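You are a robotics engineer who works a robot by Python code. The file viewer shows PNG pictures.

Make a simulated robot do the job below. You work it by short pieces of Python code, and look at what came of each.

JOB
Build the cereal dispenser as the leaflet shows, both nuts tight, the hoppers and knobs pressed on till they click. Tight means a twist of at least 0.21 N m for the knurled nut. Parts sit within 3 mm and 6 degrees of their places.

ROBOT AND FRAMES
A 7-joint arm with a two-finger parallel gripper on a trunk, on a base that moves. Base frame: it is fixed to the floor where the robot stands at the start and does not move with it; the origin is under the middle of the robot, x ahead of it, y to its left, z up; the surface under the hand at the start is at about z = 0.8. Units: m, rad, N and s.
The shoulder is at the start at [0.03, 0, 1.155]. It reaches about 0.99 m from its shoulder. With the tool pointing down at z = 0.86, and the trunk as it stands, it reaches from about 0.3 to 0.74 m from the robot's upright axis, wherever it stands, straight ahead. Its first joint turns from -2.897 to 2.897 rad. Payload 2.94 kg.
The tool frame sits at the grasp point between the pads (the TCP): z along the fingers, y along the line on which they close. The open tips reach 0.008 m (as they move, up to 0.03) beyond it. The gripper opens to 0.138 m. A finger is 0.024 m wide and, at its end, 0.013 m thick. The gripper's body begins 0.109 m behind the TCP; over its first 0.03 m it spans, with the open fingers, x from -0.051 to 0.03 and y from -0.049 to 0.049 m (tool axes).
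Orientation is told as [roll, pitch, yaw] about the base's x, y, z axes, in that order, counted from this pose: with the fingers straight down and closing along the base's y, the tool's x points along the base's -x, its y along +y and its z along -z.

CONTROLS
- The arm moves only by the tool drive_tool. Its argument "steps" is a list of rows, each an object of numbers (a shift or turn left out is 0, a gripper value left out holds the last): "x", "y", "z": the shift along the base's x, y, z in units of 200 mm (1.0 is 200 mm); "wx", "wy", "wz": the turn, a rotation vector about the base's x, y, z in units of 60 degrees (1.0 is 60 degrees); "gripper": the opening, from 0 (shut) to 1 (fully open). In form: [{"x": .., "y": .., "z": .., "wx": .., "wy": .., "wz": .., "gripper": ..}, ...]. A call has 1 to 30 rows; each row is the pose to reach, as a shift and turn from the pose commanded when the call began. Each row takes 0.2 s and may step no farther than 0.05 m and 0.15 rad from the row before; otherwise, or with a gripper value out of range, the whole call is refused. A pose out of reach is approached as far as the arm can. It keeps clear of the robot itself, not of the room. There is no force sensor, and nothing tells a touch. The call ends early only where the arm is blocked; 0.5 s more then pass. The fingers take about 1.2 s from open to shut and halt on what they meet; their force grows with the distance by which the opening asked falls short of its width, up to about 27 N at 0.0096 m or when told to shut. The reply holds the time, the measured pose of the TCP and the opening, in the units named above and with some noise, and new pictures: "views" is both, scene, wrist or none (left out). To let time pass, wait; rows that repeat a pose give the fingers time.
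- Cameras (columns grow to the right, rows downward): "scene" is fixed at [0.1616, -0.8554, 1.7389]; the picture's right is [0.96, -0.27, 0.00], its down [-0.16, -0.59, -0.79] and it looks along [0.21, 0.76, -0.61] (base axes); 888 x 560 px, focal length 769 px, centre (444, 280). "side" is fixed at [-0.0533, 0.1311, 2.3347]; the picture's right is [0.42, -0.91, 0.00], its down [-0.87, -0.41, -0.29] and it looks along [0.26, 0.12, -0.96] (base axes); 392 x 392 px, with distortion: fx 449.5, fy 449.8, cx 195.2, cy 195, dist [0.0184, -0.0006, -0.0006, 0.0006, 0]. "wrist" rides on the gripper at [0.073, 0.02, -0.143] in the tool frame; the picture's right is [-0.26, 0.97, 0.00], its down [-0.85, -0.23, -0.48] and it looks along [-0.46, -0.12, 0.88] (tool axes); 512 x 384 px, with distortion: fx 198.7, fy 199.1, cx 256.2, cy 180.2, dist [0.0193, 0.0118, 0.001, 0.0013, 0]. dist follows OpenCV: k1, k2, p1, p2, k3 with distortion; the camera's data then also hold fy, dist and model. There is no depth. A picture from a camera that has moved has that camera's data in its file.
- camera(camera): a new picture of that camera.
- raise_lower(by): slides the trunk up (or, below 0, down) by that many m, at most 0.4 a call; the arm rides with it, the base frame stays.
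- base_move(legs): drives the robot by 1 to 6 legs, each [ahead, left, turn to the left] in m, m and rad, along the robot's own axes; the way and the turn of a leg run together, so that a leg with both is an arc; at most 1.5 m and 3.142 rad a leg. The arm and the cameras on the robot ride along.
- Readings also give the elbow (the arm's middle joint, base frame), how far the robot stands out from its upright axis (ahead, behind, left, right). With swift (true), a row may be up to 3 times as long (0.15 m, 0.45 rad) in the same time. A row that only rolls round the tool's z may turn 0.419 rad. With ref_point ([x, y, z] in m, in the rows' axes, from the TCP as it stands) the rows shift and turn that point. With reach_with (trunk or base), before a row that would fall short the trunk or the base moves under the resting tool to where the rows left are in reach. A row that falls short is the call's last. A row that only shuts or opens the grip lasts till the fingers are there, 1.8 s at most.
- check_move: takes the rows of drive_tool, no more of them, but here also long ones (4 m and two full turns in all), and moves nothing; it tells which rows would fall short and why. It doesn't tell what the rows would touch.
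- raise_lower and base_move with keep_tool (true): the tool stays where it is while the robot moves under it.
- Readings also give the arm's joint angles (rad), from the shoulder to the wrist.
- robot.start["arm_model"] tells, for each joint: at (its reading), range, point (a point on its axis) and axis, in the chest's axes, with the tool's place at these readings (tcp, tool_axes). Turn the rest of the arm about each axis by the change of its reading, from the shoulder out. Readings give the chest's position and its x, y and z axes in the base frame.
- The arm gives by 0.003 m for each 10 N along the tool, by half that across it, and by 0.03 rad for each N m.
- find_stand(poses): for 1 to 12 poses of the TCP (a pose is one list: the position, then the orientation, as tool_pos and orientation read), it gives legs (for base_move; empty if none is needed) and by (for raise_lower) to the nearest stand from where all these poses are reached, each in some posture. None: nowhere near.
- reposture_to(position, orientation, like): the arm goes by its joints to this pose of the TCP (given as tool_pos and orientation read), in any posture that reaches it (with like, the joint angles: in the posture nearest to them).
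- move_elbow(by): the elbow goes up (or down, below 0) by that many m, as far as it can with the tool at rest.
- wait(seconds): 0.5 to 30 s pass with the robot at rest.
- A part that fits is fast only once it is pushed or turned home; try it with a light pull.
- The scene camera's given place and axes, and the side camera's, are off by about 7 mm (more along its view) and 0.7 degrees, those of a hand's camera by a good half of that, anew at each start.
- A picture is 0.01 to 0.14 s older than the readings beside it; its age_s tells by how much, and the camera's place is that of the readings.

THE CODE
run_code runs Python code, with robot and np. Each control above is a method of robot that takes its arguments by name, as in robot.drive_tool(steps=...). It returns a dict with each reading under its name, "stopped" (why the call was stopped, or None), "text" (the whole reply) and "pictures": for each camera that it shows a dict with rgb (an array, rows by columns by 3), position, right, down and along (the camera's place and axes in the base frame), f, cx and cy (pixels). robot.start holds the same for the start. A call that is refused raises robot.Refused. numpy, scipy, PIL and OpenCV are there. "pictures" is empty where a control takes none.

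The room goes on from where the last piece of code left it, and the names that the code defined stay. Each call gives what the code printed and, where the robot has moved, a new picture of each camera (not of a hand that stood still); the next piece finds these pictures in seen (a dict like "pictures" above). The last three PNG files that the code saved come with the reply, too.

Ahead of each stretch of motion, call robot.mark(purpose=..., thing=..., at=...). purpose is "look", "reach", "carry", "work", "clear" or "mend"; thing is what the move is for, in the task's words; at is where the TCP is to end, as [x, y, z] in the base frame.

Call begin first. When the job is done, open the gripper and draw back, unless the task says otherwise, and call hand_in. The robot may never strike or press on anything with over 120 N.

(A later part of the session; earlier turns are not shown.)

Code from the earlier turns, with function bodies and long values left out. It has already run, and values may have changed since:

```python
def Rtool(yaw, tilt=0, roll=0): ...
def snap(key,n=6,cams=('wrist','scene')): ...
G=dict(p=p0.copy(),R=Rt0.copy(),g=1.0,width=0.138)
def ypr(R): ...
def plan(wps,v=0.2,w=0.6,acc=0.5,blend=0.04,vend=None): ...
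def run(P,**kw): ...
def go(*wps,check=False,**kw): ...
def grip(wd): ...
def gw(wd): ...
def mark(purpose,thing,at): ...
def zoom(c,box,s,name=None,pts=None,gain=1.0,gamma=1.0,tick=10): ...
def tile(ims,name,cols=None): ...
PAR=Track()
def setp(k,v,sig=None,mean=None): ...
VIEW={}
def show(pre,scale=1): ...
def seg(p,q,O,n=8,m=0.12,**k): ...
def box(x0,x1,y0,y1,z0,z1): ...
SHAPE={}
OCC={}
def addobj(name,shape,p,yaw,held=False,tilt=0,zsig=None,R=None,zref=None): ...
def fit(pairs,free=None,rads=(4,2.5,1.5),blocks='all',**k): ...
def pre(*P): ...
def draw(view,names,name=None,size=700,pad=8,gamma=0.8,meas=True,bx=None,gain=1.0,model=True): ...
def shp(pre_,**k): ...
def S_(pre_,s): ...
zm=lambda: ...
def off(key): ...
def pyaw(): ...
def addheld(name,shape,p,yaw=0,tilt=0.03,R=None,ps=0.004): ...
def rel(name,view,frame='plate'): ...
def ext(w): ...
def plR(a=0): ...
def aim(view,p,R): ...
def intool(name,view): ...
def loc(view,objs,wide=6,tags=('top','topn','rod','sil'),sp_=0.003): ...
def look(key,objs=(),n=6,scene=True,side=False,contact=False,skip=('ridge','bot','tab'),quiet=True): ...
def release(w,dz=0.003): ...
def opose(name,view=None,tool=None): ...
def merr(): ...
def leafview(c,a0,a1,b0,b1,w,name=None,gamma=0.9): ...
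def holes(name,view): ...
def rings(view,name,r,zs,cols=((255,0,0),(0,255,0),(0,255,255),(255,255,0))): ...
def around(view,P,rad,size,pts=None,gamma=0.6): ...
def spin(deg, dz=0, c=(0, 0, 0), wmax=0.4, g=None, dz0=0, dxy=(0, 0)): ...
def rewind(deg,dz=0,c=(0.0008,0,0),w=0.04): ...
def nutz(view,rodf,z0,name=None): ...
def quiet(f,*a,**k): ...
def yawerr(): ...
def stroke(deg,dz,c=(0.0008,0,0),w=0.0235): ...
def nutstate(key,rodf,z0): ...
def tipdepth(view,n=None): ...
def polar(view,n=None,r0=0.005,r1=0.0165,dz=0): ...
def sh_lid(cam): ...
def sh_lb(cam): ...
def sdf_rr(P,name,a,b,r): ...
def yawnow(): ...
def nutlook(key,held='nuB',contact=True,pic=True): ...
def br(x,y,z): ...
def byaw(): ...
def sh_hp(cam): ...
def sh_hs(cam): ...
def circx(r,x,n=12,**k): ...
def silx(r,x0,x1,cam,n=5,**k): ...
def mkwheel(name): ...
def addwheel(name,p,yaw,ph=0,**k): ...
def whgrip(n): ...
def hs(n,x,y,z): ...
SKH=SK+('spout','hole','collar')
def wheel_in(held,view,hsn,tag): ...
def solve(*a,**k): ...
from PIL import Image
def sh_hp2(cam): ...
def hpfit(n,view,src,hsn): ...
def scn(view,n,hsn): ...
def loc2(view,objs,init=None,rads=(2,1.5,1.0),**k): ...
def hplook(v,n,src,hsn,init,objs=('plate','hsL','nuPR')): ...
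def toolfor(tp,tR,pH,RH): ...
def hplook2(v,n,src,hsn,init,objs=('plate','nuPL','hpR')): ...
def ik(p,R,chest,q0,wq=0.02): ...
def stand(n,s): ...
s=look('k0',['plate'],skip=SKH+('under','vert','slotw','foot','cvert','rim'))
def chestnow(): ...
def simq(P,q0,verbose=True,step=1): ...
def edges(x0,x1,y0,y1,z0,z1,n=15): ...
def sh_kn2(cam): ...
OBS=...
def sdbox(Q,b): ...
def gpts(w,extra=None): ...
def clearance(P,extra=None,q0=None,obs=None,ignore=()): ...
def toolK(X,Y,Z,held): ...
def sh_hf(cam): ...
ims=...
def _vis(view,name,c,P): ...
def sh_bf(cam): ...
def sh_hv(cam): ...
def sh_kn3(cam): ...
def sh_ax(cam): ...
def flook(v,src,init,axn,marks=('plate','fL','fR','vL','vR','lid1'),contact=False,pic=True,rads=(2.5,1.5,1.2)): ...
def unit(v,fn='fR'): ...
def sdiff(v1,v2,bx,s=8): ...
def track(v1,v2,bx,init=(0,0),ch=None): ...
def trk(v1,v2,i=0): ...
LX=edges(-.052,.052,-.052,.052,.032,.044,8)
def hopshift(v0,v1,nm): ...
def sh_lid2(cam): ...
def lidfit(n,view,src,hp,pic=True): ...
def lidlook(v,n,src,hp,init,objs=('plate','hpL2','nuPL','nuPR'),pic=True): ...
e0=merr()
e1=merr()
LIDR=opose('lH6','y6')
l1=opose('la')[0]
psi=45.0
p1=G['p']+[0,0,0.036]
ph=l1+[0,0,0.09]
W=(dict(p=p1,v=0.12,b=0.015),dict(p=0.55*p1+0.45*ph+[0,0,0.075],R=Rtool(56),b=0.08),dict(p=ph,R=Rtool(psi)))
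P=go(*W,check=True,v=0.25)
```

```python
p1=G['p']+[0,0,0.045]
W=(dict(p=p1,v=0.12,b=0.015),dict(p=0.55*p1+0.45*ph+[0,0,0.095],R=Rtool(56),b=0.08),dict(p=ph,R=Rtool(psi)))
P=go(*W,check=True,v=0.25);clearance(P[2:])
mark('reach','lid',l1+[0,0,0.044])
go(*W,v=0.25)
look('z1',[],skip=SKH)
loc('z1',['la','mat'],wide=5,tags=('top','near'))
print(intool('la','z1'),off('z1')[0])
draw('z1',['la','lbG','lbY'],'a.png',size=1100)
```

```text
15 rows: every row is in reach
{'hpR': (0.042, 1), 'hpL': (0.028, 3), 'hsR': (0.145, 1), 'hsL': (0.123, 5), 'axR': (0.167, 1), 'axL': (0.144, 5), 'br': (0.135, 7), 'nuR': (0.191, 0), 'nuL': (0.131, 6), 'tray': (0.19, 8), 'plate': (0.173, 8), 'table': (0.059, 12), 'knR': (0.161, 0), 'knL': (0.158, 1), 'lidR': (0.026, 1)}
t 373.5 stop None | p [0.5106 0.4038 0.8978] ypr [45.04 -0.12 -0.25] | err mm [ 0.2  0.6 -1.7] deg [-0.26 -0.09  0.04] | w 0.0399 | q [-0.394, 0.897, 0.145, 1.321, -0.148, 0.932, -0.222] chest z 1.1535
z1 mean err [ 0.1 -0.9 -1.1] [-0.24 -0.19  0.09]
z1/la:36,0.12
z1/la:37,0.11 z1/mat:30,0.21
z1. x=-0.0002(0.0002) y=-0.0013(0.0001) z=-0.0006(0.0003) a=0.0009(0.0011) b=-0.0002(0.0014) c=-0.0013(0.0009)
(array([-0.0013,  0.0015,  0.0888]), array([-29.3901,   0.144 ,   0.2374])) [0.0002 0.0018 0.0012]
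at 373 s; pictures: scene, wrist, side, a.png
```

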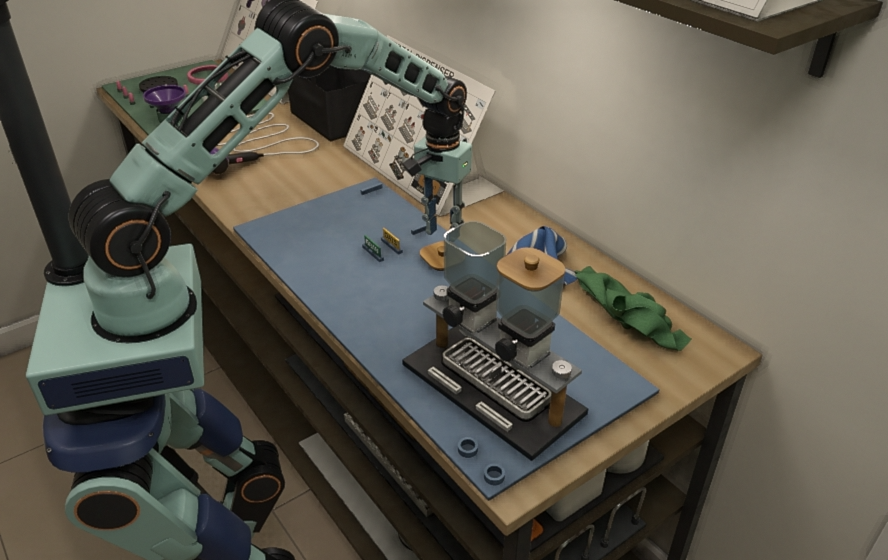

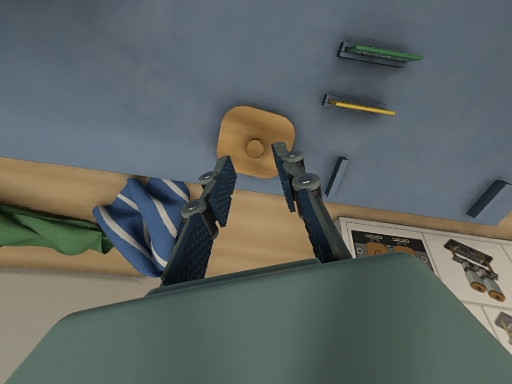

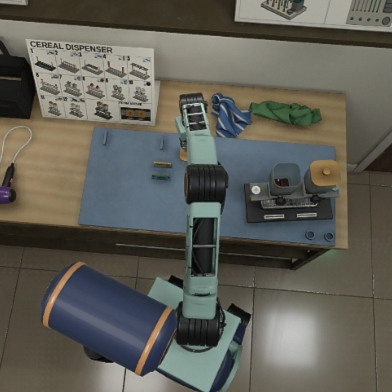

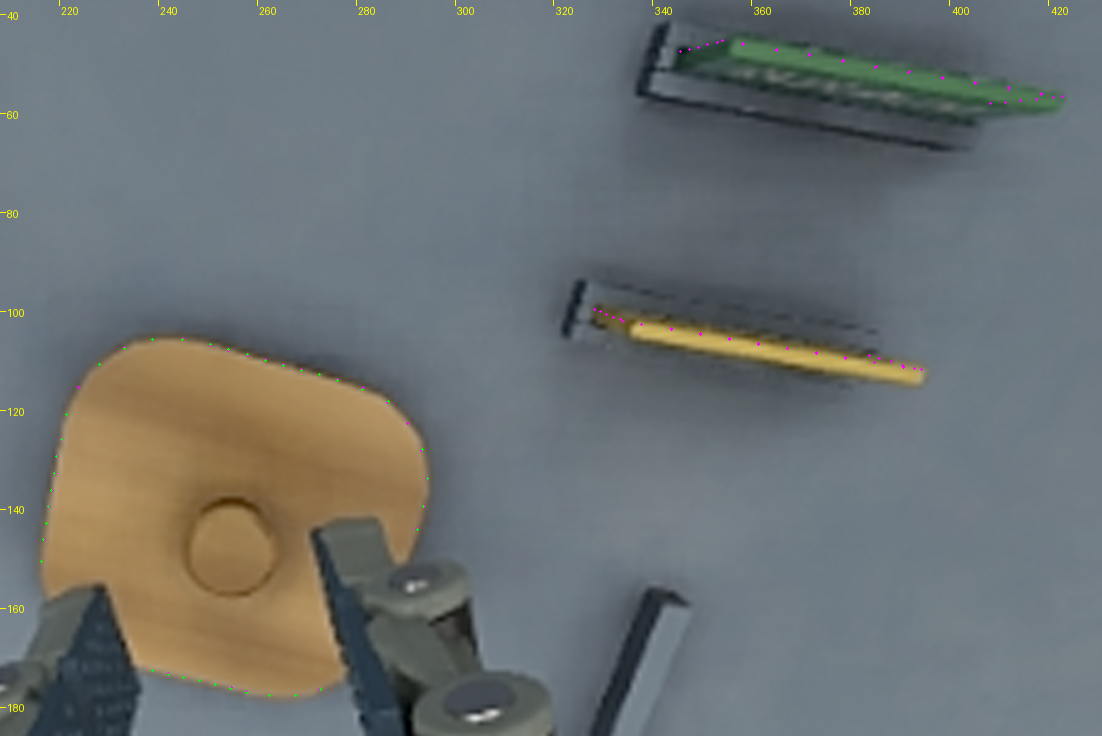

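```python
a=aim('z1',l1+[0,0,0.0445],Rtool(psi));a['p']=a['p']-0.2*off('z1')[0]
go(dict(**a,g=gw(0.038)),v=0.1)
look('z2',[],skip=SKH)
loc2('z2',['la','mat'],rads=(3,2,1.2))
t_,e_=intool('la','z2');print(t_,e_)
draw('z2',['la'],'a.png',size=700)
if np.abs(t_[:2]).max()<0.0025 and 0.0425<t_[2]<0.047:
    grip(0.006)
    look('z3',[],skip=SKH)
    addheld('mH','lid2',[t_[0],0,t_[2]],yaw=e_[0],tilt=0.004);setp('mH.z',t_[2],0.0004)
    fit([('z3','mH')],free=pre('mH.'),rads=(2,1.2,1.0));show('mH.')
    pH,RH=opose('mH')
    pt,Rt_=toolfor(opose('hpL2')[0]+[0,0,0.110],opose('hpL2')[1],pH,RH);print(pt,ypr(Rt_))
    p0=G['p'].copy()
    W=(dict(p=p0+[0,0,0.07],v=0.15),dict(p=pt+plR()@np.array([0.07,0.11,0.035]),R=Rt_,b=0.05),dict(p=pt+[0,0,0.028],v=0.18,b=0.015),dict(p=pt+[0,0,0.006],v=0.06))
    P=go(*W,check=True,v=0.25);clearance(P[2:-3],LX)
```

```text
t 374.6 stop None | p [0.511  0.4045 0.8546] ypr [45.03 -0.31  0.19] | err mm [ 0.5 -0.  -0.3] deg [-0.28  0.15  0.04] | w 0.0381 | q [-0.396, 0.976, 0.143, 1.309, -0.15, 0.873, -0.222] chest z 1.1535
z2 mean err [-0.8 -0.4  0. ] [-0.18  0.21  0.07]
z2/la:33,0.13 z2/mat:25,0.25
z2. x=-0.0011(0.0001) y=-0.0013(0.0001) z=0.0001(0.0003) a=0.0005(0.0013) b=-0.0007(0.0014) c=-0.0003(0.0011)
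[-0.0012 -0.0011  0.0455] [-29.4189  -0.3467  -0.1337]
t 375.4 stop None | p [0.5112 0.4043 0.8546] ypr [45.02 -0.3   0.19] | err mm [ 0.7 -0.2 -0.3] deg [-0.27  0.15  0.03] | w 0.0216 | q [-0.394, 0.976, 0.143, 1.311, -0.15, 0.873, -0.222] chest z 1.1535
z3 mean err [-0.7 -1.  -0.2] [-0.2   0.24  0.03]
z3/mH:30,0.10
mH. x=-0.0012(0.0001) y=-0.0004(0.0001) z=0.0453(0.0003) c=-0.5190(0.0071) a=-0.0003(0.0039) b=-0.0000(0.0037)
[0.4673 0.0711 1.1279] [58.0441 -0.0019  0.016 ]
16 rows: every row is in reach
{'hpR': (0.031, 10), 'hpL': (0.024, 6), 'hsR': (0.133, 10), 'hsL': (0.106, 5), 'axR': (0.159, 10), 'axL': (0.133, 5), 'br': (0.109, 3), 'nuR': (0.199, 10), 'nuL': (0.108, 4), 'tray': (0.17, 2), 'plate': (0.15, 1), 'table': (0.07, 0), 'knR': (0.146, 10), 'knL': (0.14, 10), 'lidR': (0.016, 10)}
at 375 s; pictures: scene, wrist, side, a.png
```

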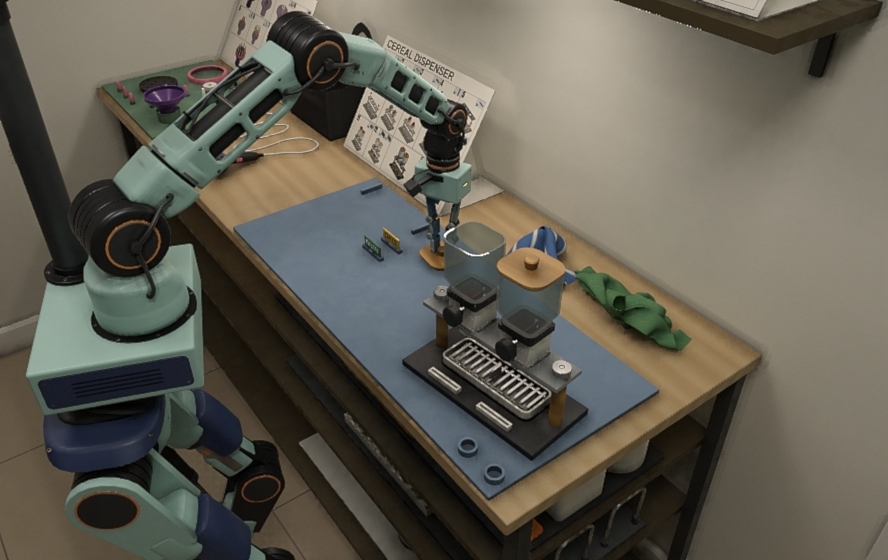

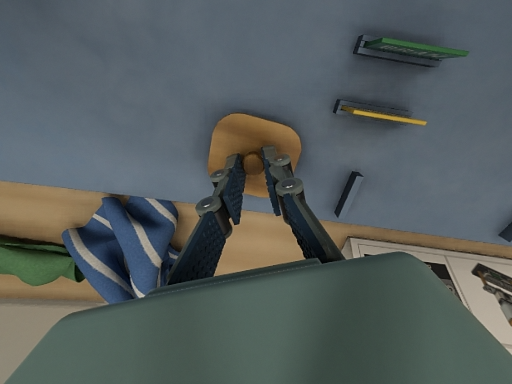

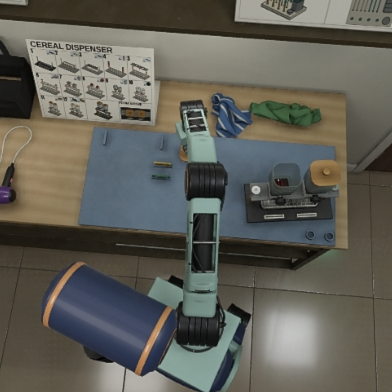

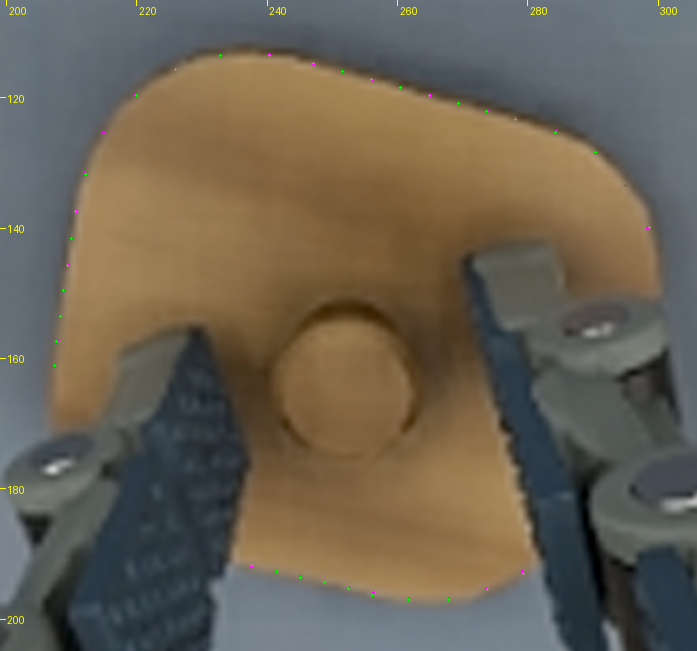

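```python
solve(pre('hpL2','y4.','y5.','y6.','y7.'),None,it=4,hub=1.5);print(rel('hpL2','y6'))
pt,Rt_=toolfor(opose('hpL2')[0]+[0,0,0.110],opose('hpL2')[1],pH,RH)
o_=np.mean([off(v)[0] for v in('y4','y5','z1','z2')],0);print(o_)
pt=pt+o_
W=(dict(p=p0+[0,0,0.07],v=0.15),dict(p=pt+plR()@np.array([0.075,0.12,0.038]),R=Rt_,b=0.05),dict(p=pt+[0,0,0.028],v=0.18,b=0.015),dict(p=pt+[0,0,0.005],v=0.06))
mark('carry','lid',pt-[0,0,0.0065])
go(*W,v=0.25)
addobj('lidRP','lid2',LIDR[0],pyaw()-0.2,zsig=0.0005)
look('z4',['plate'],skip=SKH+('under','vert','slotw','foot','cvert','rim'))
loc('z4',['plate','lidRP','nuPL'],wide=4,tags=('top','topn'))
lidfit('mH4','z4','mH','hpL2')
draw('z4',['plate','lidRP','nuPL','hpL2'],'b.png',size=1000)
```

```text
(array([0.0074, 0.0556, 0.1504]), array([-0.246,  0.   ,  0.   ]))
[0.0002 0.0015 0.0009]
t 379.2 stop None | p [0.4678 0.0728 1.133 ] ypr [57.68 -0.24 -0.04] | err mm [-0.   0.3 -0.8] deg [-0.23  0.08 -0.18] | w 0.0216 | q [0.202, 0.346, 0.129, 1.541, -0.049, 1.258, -1.082] chest z 1.1535
z4 mean err [-0.   0.1 -0.7] [-0.21  0.05 -0.12]
z4/plate:13,0.05
z4/plate:89,0.12 z4/lidRP:54,0.11 z4/nuPL:12,0.06
z4. x=-0.0007(0.0002) y=-0.0016(0.0001) z=-0.0003(0.0002) a=-0.0000(0.0006) b=-0.0005(0.0005) c=-0.0007(0.0009)
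z4/mH4:30,0.16
mH4. x=-0.0014(0.0001) y=-0.0002(0.0001) z=0.0451(0.0003) c=-0.5182(0.0078) a=0.0015(0.0049) b=0.0012(0.0045)
lid (array([0.0068, 0.0559, 0.2659]), array([-0.3603,  0.236 , -0.1252])) hopper (array([0.0074, 0.0556, 0.1504]), array([-0.246,  0.   ,  0.   ]))
mH4 scene offset px [-0.02 -0.44] 37
hpL2 scene offset px [-0.28 -0.48] 23
at 379 s; pictures: scene, wrist, side, a.png, b.png
```

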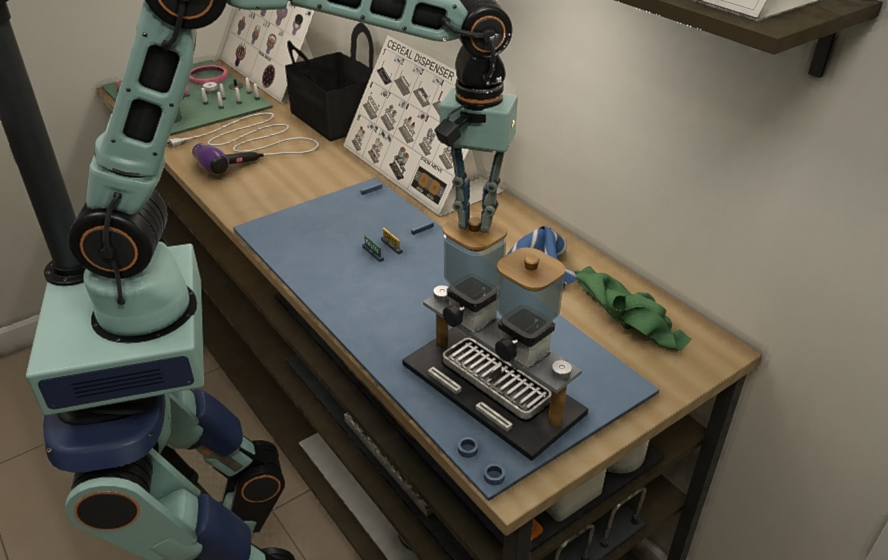

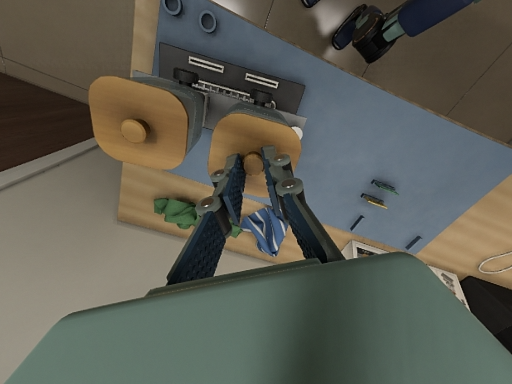

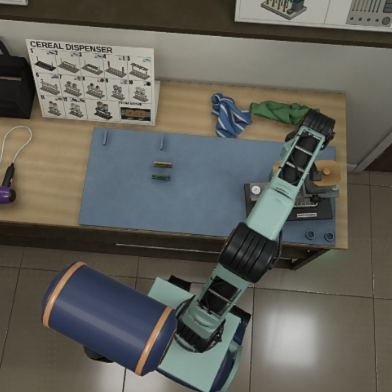

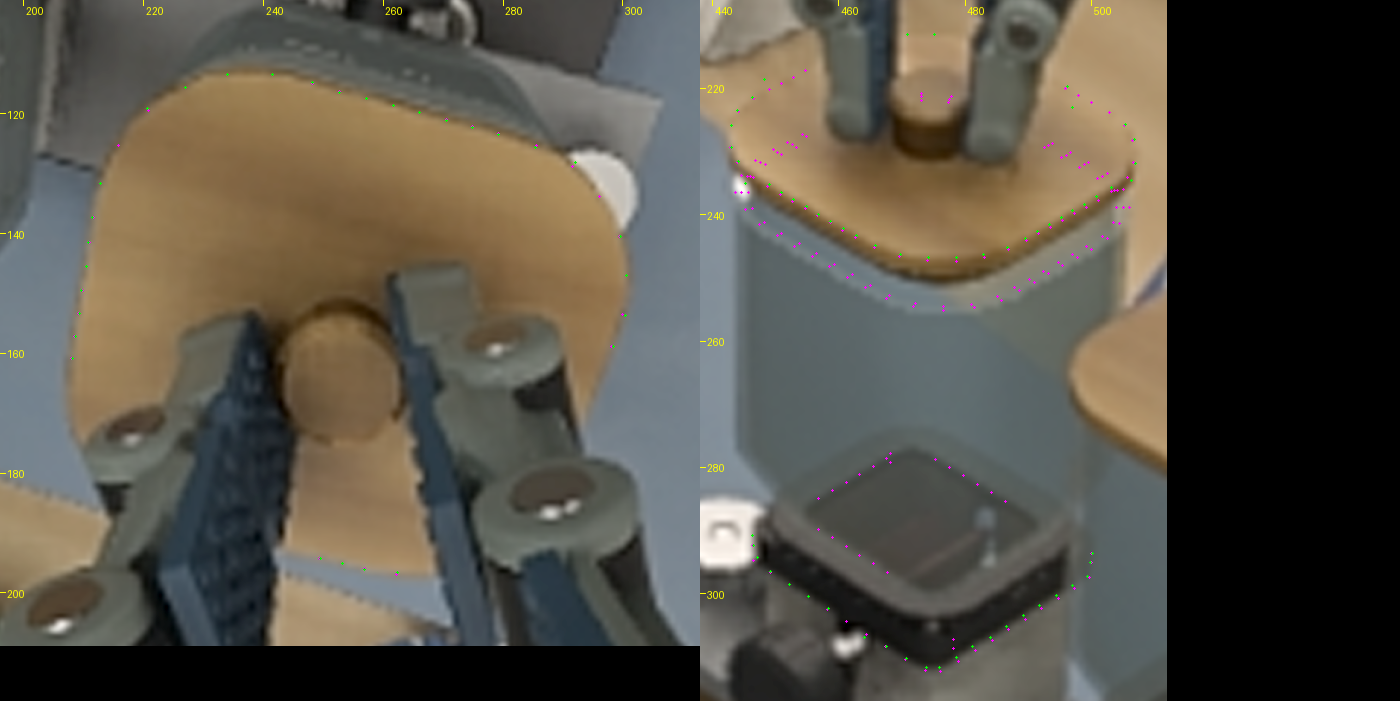

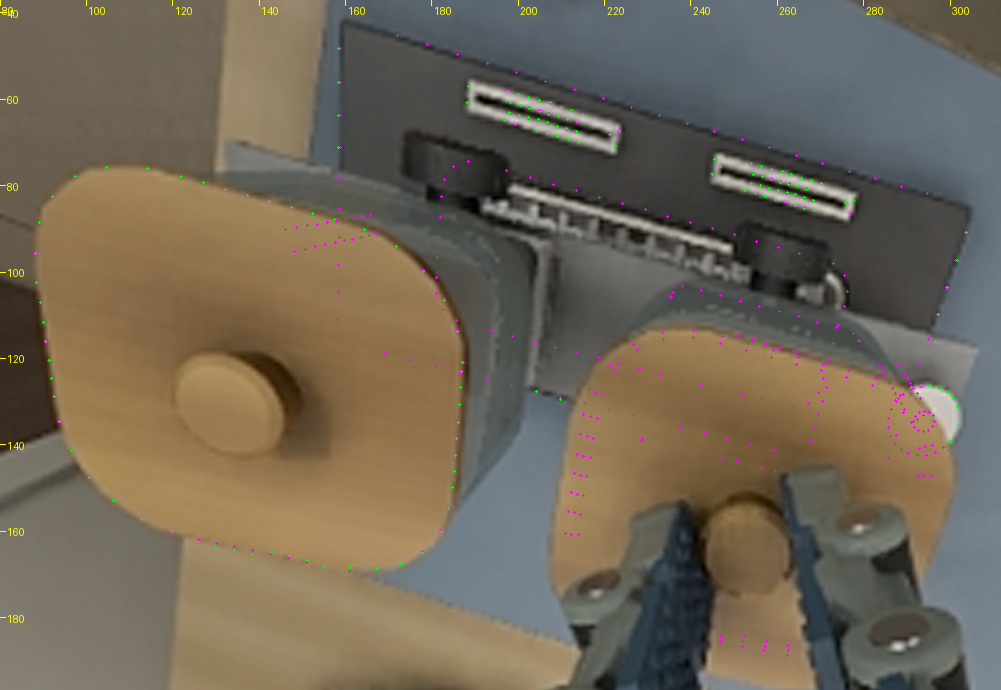

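```python
e0=merr()
go(dict(p=G['p']+plR()@np.array([0.0003,-0.0001,-0.0095])),v=0.02)
e1=merr();print(e0,e1)
if e1[2]-e0[2]<2.3:
    go(dict(p=G['p']-[0,0,0.0036]),v=0.015);print(merr())
lidlook('z5','mH5','mH','hpL2','z4',objs=('plate','lidRP','nuPL'))
```

```text
t 380.3 stop None | p [0.4695 0.072  1.1227] ypr [57.61 -0.33 -0.05] | err mm [ 1.4 -0.6 -1.6] deg [-0.31  0.12 -0.26] | w 0.0216 | q [0.202, 0.356, 0.127, 1.555, -0.051, 1.236, -1.08] chest z 1.1535
[-0.0431  0.0679 -0.6609] [ 0.5981 -1.0079 -0.8889]
t 380.9 stop None | p [0.4683 0.0722 1.1208] ypr [57.61 -0.22  0.01] | err mm [ 0.2 -0.4  0.1] deg [-0.19  0.11 -0.26] | w 0.0216 | q [0.202, 0.356, 0.127, 1.56, -0.049, 1.229, -1.08] chest z 1.1536
[ 0.1286 -0.5033  1.2304]
z5 mean err [ 0.1 -0.5  1.2] [-0.15  0.04 -0.2 ]
z5/plate:87,0.09 z5/lidRP:52,0.12 z5/nuPL:12,0.16
z5. x=-0.0004(0.0002) y=-0.0012(0.0001) z=-0.0003(0.0002) a=0.0001(0.0006) b=0.0007(0.0005) c=-0.0000(0.0009)
z5/mH5:30,0.13
mH5. x=-0.0013(0.0001) y=-0.0002(0.0001) z=0.0452(0.0003) c=-0.5177(0.0077) a=0.0007(0.0049) b=0.0006(0.0045)
lid (array([0.0074, 0.0554, 0.2543]), array([-0.3769,  0.1965, -0.0563])) hopper (array([0.0074, 0.0556, 0.1504]), array([-0.246,  0.   ,  0.   ]))
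mH5 scene offset px [ 0.1 -0.5] 39
hpL2 scene offset px [-0.3 -0.5] 23
at 381 s; pictures: scene, wrist, side, a.png
```

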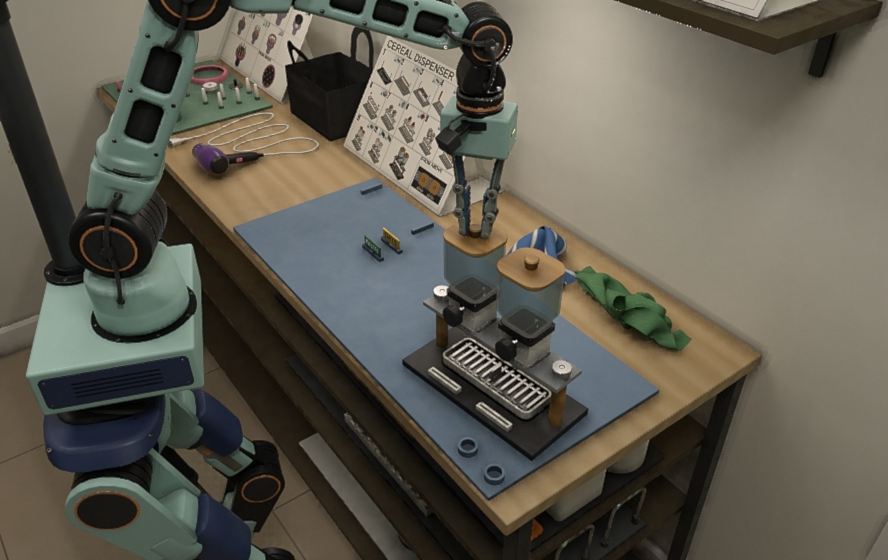

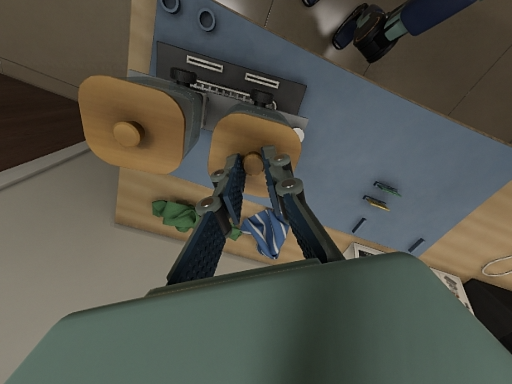

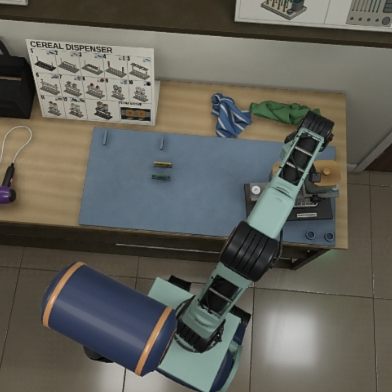

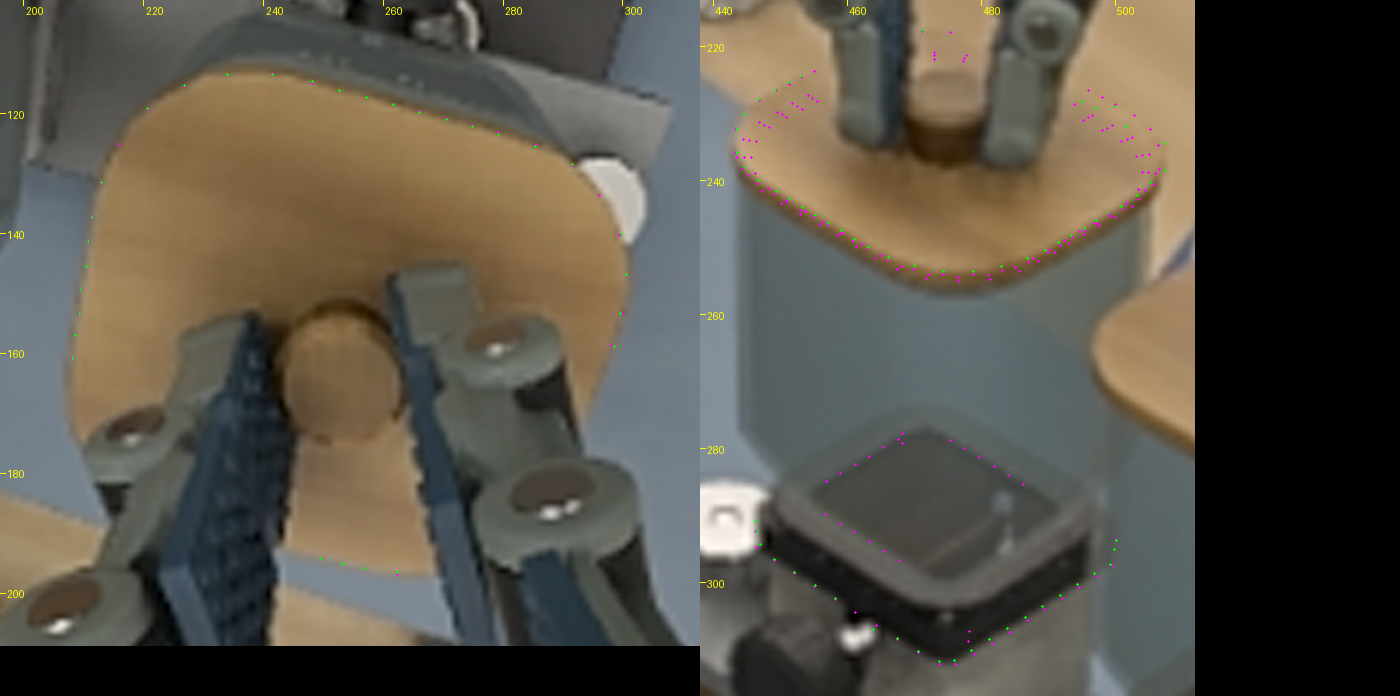

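```python
def boxedges(x0,x1,y0,y1,z0,z1,cam,ns=(1,10,4),zlow=None,sig=0.35):
    lo=np.array([x0,y0,z0]);hi=np.array([x1,y1,z1]);L=[]
    vis=lambda ax,s:(cam[ax]>hi[ax]) if s>0 else (cam[ax]<lo[ax])
    for ax in range(3):
        u,v=[i for i in range(3) if i!=ax]
        for su in(1,-1):
            for sv_ in(1,-1):
                p=lo.copy();q=lo.copy();q[ax]=hi[ax]
                for i,s in((u,su),(v,sv_)):p[i]=q[i]=hi[i] if s>0 else lo[i]
                if ax==2 and zlow is not None:p[2]=zlow
                a,b=vis(u,su),vis(v,sv_);O=np.zeros(3)
                if a and not b:O[v]=sv_
                else:O[u]=su
                kind='s' if a!=b else('c' if a else 'bot')
                bottom=(ax!=2 and sv_<0)
                tag='bot' if kind=='bot' else kind+'xyz'[ax]+('b' if bottom else '')
                L.append(seg(p,q,O,ns[ax],0.5 if ns[ax]==1 else 0.1,tag=tag,sig=sig if kind=='s' else sig*1.6))
    return L
shp('B2',b=(0.030,0.001),t=(0.0015,0.0005),h=(0.030,0.002),z0=(0.0,0.002))
shp('HD',a=(0.006,0.001),b=(0.0335,0.002),h=(0.008,0.002))
def sh_lb2(cam):
    b,t,h,z0=S_('B2','b t h z0');return boxedges(-t,t,-b,b,z0,h,cam,(1,12,5),zlow=0.010)
def sh_hd(cam):
    a,b,h=S_('HD','a b h');return boxedges(-a,a,-b,b,0,h,cam,(2,10,1))
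SHAPE['label2']=sh_lb2;SHAPE['holder']=sh_hd
OCC['label2']=lambda s:[] if s else [box(-.0015,.0015,-.03,.03,0,.03)];OCC['holder']=lambda s:[] if s else [box(-.006,.006,-.0335,.0335,0,.0075)]
for a,b in(('G','lbG'),('Y','lbY')):
    addobj('B'+a,'label2',[PAR[b+'.x']+0.0007,PAR[b+'.y']+0.0003,0],20.8,zsig=0,zref=zm,tilt=0.03);setp('B'+a+'.a',0,0.03)
    addobj('H'+a,'holder',[PAR[b+'.x']+0.0007,PAR[b+'.y']+0.0003,0],20.5,zsig=0,zref=zm)
vs=['y0','y1','y2','z1','z2','v1','v2']
for v in vs:VIEW[v]['objs']=['BG','BY','HG','HY'];VIEW[v]['skip']=('bot',)
prs=[(v,o) for v in vs for o in('BG','BY')]
fit(prs,free=pre('BG','BY','B2.b','B2.h'),rads=(3,2),thr=5,tags=('sy','sz','sx'),blocks=None)
fit(prs,free=pre('BG','BY','B2.b','B2.h','B2.t'),rads=(1.5,1.0),thr=5,tags=('sy','sz','sx','cy'),blocks=None)
show('B2.');show('BG');show('BY')
tile([draw(v,['BG','BY'],pad=8,size=520,gamma=0.7) for v in vs[:6]],'a.png',cols=3)
```

```text
y0/BG:23,0.30 y0/BY:23,0.23 y1/BG:23,0.47 y1/BY:24,0.35 y2/BG:23,0.14 y2/BY:24,0.12 z1/BG:23,0.42 z1/BY:22,0.17 z2/BG:22,0.20 z2/BY:22,0.23 v1/BG:23,0.18 v1/BY:23,0.37 v2/BG:23,0.16 v2/BY:18,0.56
y0/BG:27,0.27 y0/BY:35,0.21 y1/BG:29,0.39 y1/BY:34,0.30 y2/BG:25,0.17 y2/BY:35,0.14 z1/BG:34,0.31 z1/BY:34,0.14 z2/BG:34,0.41 z2/BY:34,0.18 v1/BG:35,0.41 v1/BY:35,0.29 v2/BG:34,0.29 v2/BY:30,0.57
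B2. b=0.0297(0.0001) t=0.0013(0.0000) h=0.0286(0.0001) z0=0.0000(0.0000)
BG .x=0.3765(0.0002) .y=0.4593(0.0001) .z=0.0000(0.0000) .c=0.3615(0.0018) .a=0.0057(0.0059) .b=-0.0371(0.0072)
BY .x=0.4198(0.0002) .y=0.4754(0.0001) .z=0.0000(0.0000) .c=0.3584(0.0020) .a=0.0032(0.0060) .b=-0.0300(0.0077)
at 381 s; pictures: a.png
```

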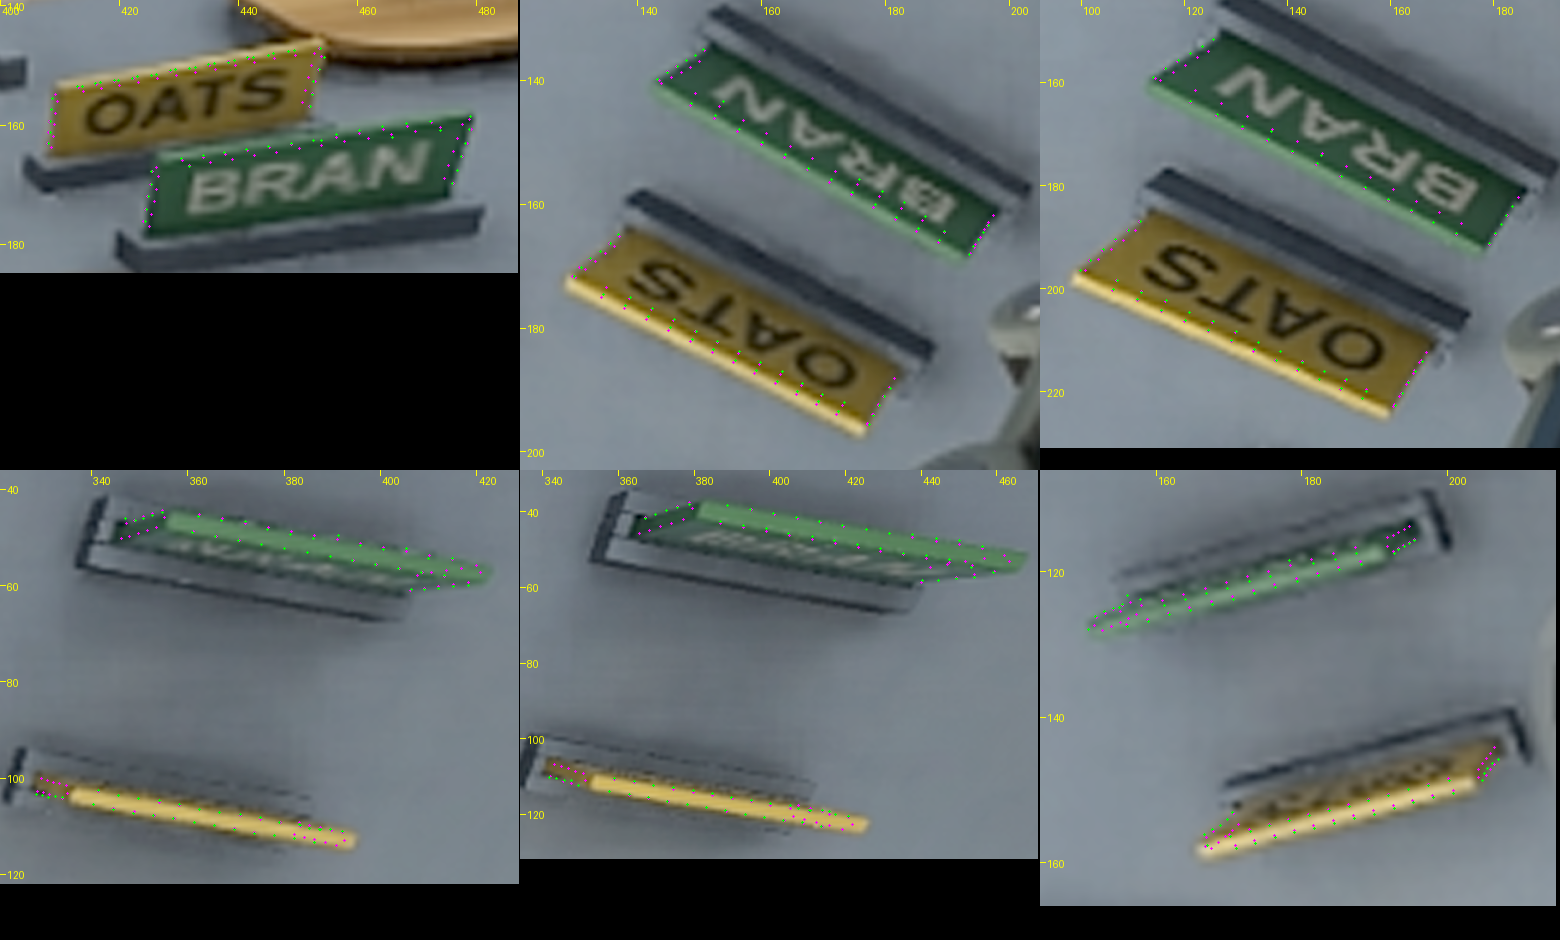

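```python
import inspect
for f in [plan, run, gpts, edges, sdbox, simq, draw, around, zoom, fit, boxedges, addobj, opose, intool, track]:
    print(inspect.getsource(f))
print(OBS.keys(), OBS['lidR'])
show('BG.');show('BY.');show('B2.');show('HD.');show('HG.');show('HY.');show('PL.')
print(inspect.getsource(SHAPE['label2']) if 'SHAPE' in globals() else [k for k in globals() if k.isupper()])
```

```text
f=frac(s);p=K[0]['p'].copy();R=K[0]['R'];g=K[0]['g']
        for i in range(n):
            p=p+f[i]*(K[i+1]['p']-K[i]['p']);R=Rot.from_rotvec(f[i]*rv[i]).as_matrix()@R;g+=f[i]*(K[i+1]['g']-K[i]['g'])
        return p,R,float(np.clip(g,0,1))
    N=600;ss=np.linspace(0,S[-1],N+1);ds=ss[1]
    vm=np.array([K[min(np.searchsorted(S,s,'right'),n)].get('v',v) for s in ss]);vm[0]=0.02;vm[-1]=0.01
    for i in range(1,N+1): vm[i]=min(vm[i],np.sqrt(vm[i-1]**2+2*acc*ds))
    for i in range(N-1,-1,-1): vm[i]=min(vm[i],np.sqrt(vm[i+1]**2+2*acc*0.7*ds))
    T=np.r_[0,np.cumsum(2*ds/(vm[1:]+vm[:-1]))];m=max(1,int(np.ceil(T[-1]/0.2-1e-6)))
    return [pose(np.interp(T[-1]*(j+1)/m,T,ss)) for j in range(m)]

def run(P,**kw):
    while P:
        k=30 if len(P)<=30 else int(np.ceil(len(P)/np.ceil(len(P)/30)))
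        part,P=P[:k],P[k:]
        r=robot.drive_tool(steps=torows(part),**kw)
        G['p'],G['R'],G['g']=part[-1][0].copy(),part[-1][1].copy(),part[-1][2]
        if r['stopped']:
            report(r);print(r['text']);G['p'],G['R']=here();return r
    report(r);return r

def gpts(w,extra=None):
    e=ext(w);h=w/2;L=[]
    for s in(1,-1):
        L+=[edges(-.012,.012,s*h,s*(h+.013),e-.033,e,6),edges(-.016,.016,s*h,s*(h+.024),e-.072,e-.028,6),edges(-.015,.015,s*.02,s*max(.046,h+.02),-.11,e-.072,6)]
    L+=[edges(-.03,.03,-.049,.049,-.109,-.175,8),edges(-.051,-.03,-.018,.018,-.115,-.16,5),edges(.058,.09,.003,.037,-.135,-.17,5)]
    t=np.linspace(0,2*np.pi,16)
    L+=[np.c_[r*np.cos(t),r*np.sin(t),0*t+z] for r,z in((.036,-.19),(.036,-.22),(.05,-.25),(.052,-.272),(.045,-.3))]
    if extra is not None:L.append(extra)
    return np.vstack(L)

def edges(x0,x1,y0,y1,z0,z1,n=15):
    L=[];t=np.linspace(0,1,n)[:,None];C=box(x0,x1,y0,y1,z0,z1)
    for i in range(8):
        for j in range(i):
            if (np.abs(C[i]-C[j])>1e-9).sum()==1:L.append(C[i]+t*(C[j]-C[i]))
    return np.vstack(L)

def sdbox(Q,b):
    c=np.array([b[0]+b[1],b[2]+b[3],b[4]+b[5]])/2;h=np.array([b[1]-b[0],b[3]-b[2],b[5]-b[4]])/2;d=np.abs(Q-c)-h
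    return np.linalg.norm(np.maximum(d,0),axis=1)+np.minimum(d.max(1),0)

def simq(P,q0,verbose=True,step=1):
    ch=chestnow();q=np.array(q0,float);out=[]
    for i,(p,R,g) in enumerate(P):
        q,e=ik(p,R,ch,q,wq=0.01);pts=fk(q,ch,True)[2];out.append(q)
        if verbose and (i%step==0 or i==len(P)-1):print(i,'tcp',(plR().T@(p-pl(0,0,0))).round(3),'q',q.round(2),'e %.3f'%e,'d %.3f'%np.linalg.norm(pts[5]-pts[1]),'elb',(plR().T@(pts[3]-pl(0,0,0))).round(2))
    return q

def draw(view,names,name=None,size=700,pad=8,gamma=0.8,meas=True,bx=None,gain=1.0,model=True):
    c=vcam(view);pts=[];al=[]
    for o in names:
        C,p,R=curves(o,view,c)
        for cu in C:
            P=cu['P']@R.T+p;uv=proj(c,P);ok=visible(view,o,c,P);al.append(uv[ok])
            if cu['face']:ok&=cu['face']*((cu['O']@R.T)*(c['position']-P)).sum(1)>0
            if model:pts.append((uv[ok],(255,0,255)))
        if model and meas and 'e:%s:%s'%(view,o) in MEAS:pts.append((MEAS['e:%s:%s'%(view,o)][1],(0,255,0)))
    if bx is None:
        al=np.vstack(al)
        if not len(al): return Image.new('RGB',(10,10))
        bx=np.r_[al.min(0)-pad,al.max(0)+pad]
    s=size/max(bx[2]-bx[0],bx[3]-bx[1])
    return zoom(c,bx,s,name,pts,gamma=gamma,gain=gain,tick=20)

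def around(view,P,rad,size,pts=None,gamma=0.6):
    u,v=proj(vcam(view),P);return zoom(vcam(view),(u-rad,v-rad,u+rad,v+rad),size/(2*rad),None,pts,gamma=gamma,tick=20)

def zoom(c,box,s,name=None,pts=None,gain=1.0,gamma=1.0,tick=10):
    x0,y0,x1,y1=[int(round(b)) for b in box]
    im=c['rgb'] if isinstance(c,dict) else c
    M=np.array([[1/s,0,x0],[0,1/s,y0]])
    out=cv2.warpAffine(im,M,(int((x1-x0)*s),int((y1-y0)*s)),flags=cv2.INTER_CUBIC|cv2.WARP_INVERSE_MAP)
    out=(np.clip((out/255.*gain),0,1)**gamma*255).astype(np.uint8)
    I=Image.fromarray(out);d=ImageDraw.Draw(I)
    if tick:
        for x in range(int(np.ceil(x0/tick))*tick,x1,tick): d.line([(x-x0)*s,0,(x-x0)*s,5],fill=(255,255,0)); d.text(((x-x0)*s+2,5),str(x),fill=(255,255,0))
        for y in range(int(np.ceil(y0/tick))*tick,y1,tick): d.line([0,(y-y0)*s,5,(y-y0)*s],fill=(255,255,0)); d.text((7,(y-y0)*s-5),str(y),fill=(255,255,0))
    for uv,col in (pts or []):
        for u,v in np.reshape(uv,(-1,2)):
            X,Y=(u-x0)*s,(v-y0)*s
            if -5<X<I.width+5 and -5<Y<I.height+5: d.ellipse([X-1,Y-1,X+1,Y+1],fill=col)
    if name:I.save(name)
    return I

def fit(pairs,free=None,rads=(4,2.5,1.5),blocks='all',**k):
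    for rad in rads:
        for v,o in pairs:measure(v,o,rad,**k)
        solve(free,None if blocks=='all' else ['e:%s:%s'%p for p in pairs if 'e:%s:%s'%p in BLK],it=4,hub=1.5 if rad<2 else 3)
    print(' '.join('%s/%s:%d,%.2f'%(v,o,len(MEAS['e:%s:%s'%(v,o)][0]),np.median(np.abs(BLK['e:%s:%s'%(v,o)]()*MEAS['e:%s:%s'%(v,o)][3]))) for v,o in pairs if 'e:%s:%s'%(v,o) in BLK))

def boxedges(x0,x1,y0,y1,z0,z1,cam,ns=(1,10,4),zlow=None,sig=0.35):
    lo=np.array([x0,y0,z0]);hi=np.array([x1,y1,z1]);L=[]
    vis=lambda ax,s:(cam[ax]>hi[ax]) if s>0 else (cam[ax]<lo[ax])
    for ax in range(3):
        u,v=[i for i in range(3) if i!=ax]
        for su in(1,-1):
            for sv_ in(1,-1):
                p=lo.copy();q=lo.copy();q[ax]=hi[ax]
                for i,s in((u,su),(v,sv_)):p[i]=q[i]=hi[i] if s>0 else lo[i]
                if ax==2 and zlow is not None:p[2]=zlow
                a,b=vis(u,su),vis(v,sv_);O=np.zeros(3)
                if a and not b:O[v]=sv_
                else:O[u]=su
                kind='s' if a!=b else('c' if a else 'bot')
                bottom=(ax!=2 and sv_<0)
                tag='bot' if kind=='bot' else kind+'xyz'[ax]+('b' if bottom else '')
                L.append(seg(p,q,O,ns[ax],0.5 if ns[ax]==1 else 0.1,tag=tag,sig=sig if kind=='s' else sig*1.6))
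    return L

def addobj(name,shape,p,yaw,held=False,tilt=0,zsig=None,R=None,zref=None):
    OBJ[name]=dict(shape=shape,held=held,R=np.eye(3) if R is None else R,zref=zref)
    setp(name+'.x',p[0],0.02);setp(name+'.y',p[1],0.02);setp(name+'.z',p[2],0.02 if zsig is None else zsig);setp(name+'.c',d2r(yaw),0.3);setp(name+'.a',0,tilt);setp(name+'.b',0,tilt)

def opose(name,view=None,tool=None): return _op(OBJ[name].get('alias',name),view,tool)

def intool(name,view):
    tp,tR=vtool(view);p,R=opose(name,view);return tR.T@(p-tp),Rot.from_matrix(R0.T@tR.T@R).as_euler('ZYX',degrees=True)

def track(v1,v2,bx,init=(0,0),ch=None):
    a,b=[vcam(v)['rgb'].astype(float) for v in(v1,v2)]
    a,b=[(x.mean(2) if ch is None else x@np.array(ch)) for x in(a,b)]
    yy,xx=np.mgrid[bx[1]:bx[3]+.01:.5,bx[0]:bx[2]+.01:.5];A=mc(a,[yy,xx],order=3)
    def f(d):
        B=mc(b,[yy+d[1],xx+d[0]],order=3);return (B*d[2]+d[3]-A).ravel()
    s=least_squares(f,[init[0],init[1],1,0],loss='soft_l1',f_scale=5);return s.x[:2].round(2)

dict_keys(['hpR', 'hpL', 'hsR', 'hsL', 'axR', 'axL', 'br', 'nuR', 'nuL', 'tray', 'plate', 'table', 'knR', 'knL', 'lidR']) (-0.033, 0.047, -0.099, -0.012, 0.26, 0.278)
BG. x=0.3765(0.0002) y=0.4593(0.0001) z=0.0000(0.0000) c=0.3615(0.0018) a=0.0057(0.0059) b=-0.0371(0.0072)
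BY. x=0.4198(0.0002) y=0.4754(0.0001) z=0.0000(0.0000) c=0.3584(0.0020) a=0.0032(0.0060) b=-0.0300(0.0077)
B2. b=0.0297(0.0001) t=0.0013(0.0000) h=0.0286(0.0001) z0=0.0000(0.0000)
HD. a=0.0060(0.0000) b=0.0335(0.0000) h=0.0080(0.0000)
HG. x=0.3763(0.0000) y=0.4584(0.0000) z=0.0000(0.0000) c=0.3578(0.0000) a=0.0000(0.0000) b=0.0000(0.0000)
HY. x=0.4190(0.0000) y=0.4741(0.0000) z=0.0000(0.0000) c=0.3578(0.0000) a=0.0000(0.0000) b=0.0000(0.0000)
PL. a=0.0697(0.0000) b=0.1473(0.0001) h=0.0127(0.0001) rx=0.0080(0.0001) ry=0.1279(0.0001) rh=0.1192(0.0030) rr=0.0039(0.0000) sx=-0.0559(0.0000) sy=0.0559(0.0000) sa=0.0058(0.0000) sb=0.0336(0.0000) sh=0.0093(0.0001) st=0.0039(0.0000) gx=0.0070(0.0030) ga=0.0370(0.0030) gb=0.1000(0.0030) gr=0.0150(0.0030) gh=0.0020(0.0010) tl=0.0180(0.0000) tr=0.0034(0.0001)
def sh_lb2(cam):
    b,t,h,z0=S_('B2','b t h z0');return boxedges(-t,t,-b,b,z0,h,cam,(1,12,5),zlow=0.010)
at 381 s; pictures: none, as the robot has not moved
```

```python
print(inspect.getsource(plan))
s=snap('c0',4,('scene','side'))
Image.fromarray(s['scene']['rgb'].astype(np.uint8)).resize((1776,1120),Image.BICUBIC).save('a.png')
ims=[around(v,(opose('BG')[0]+opose('BY')[0])/2+[0,0,0.015],45,500) for v in ['y0','y1','y2','z1','z2','v1']]
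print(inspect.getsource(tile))
tile(ims,'b.png',3) if False else None
W=Image.new('RGB',(1500,1000))
for i,im in enumerate(ims):W.paste(im,((i%3)*500,(i//3)*500))
W.save('b.png')
```

```text
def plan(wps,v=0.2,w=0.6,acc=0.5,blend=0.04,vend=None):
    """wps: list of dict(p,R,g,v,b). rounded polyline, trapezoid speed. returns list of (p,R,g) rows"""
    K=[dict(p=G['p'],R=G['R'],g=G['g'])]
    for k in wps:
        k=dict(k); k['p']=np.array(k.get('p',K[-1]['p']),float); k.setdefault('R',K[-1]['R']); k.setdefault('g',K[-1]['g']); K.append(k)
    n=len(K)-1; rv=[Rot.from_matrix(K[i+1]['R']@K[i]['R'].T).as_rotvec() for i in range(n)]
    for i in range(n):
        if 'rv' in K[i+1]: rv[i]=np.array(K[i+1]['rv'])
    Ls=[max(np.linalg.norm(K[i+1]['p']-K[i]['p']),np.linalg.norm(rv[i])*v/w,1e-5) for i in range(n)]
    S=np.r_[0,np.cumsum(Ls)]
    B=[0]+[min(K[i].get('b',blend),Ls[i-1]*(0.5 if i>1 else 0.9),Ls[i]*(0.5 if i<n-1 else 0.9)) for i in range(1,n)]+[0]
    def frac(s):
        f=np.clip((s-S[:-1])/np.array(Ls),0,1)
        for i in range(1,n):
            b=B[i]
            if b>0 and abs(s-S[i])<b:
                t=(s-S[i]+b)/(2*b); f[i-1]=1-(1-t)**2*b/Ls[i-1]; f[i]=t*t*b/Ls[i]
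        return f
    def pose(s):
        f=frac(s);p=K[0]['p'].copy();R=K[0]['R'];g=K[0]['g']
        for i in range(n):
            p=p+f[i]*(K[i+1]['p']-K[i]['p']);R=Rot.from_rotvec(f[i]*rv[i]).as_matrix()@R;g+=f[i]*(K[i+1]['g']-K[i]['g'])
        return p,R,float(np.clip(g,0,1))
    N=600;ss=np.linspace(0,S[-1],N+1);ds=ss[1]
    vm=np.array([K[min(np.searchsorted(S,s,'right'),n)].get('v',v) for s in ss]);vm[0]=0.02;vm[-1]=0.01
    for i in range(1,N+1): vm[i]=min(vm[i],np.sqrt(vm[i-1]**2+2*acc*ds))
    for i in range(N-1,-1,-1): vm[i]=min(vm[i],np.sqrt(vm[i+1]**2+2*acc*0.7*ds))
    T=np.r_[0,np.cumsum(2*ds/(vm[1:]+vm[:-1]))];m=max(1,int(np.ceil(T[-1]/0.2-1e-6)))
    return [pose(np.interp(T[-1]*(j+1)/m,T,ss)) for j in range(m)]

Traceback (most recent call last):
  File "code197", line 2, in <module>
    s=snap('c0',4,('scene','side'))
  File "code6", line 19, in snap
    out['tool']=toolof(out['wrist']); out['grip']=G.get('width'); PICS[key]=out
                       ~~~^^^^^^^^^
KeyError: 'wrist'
at 381 s; pictures: none, as the robot has not moved
```

```python
s=snap('c0',4,('wrist','scene','side'))
Image.fromarray(s['scene']['rgb'].astype(np.uint8)).resize((1776,1120),Image.BICUBIC).save('a.png')
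ims=[around(v,(opose('BG')[0]+opose('BY')[0])/2+[0,0,0.015],45,500) for v in ['y0','y1','y2','z1','z2','v1']]
W=Image.new('RGB',(1500,1000))
for i,im in enumerate(ims):W.paste(im,((i%3)*500,(i//3)*500))
W.save('b.png')
Image.fromarray(s['side']['rgb'].astype(np.uint8)).resize((1176,1176),Image.BICUBIC).save('c.png')
```

```text
at 381 s; pictures: a.png, b.png, c.png
```

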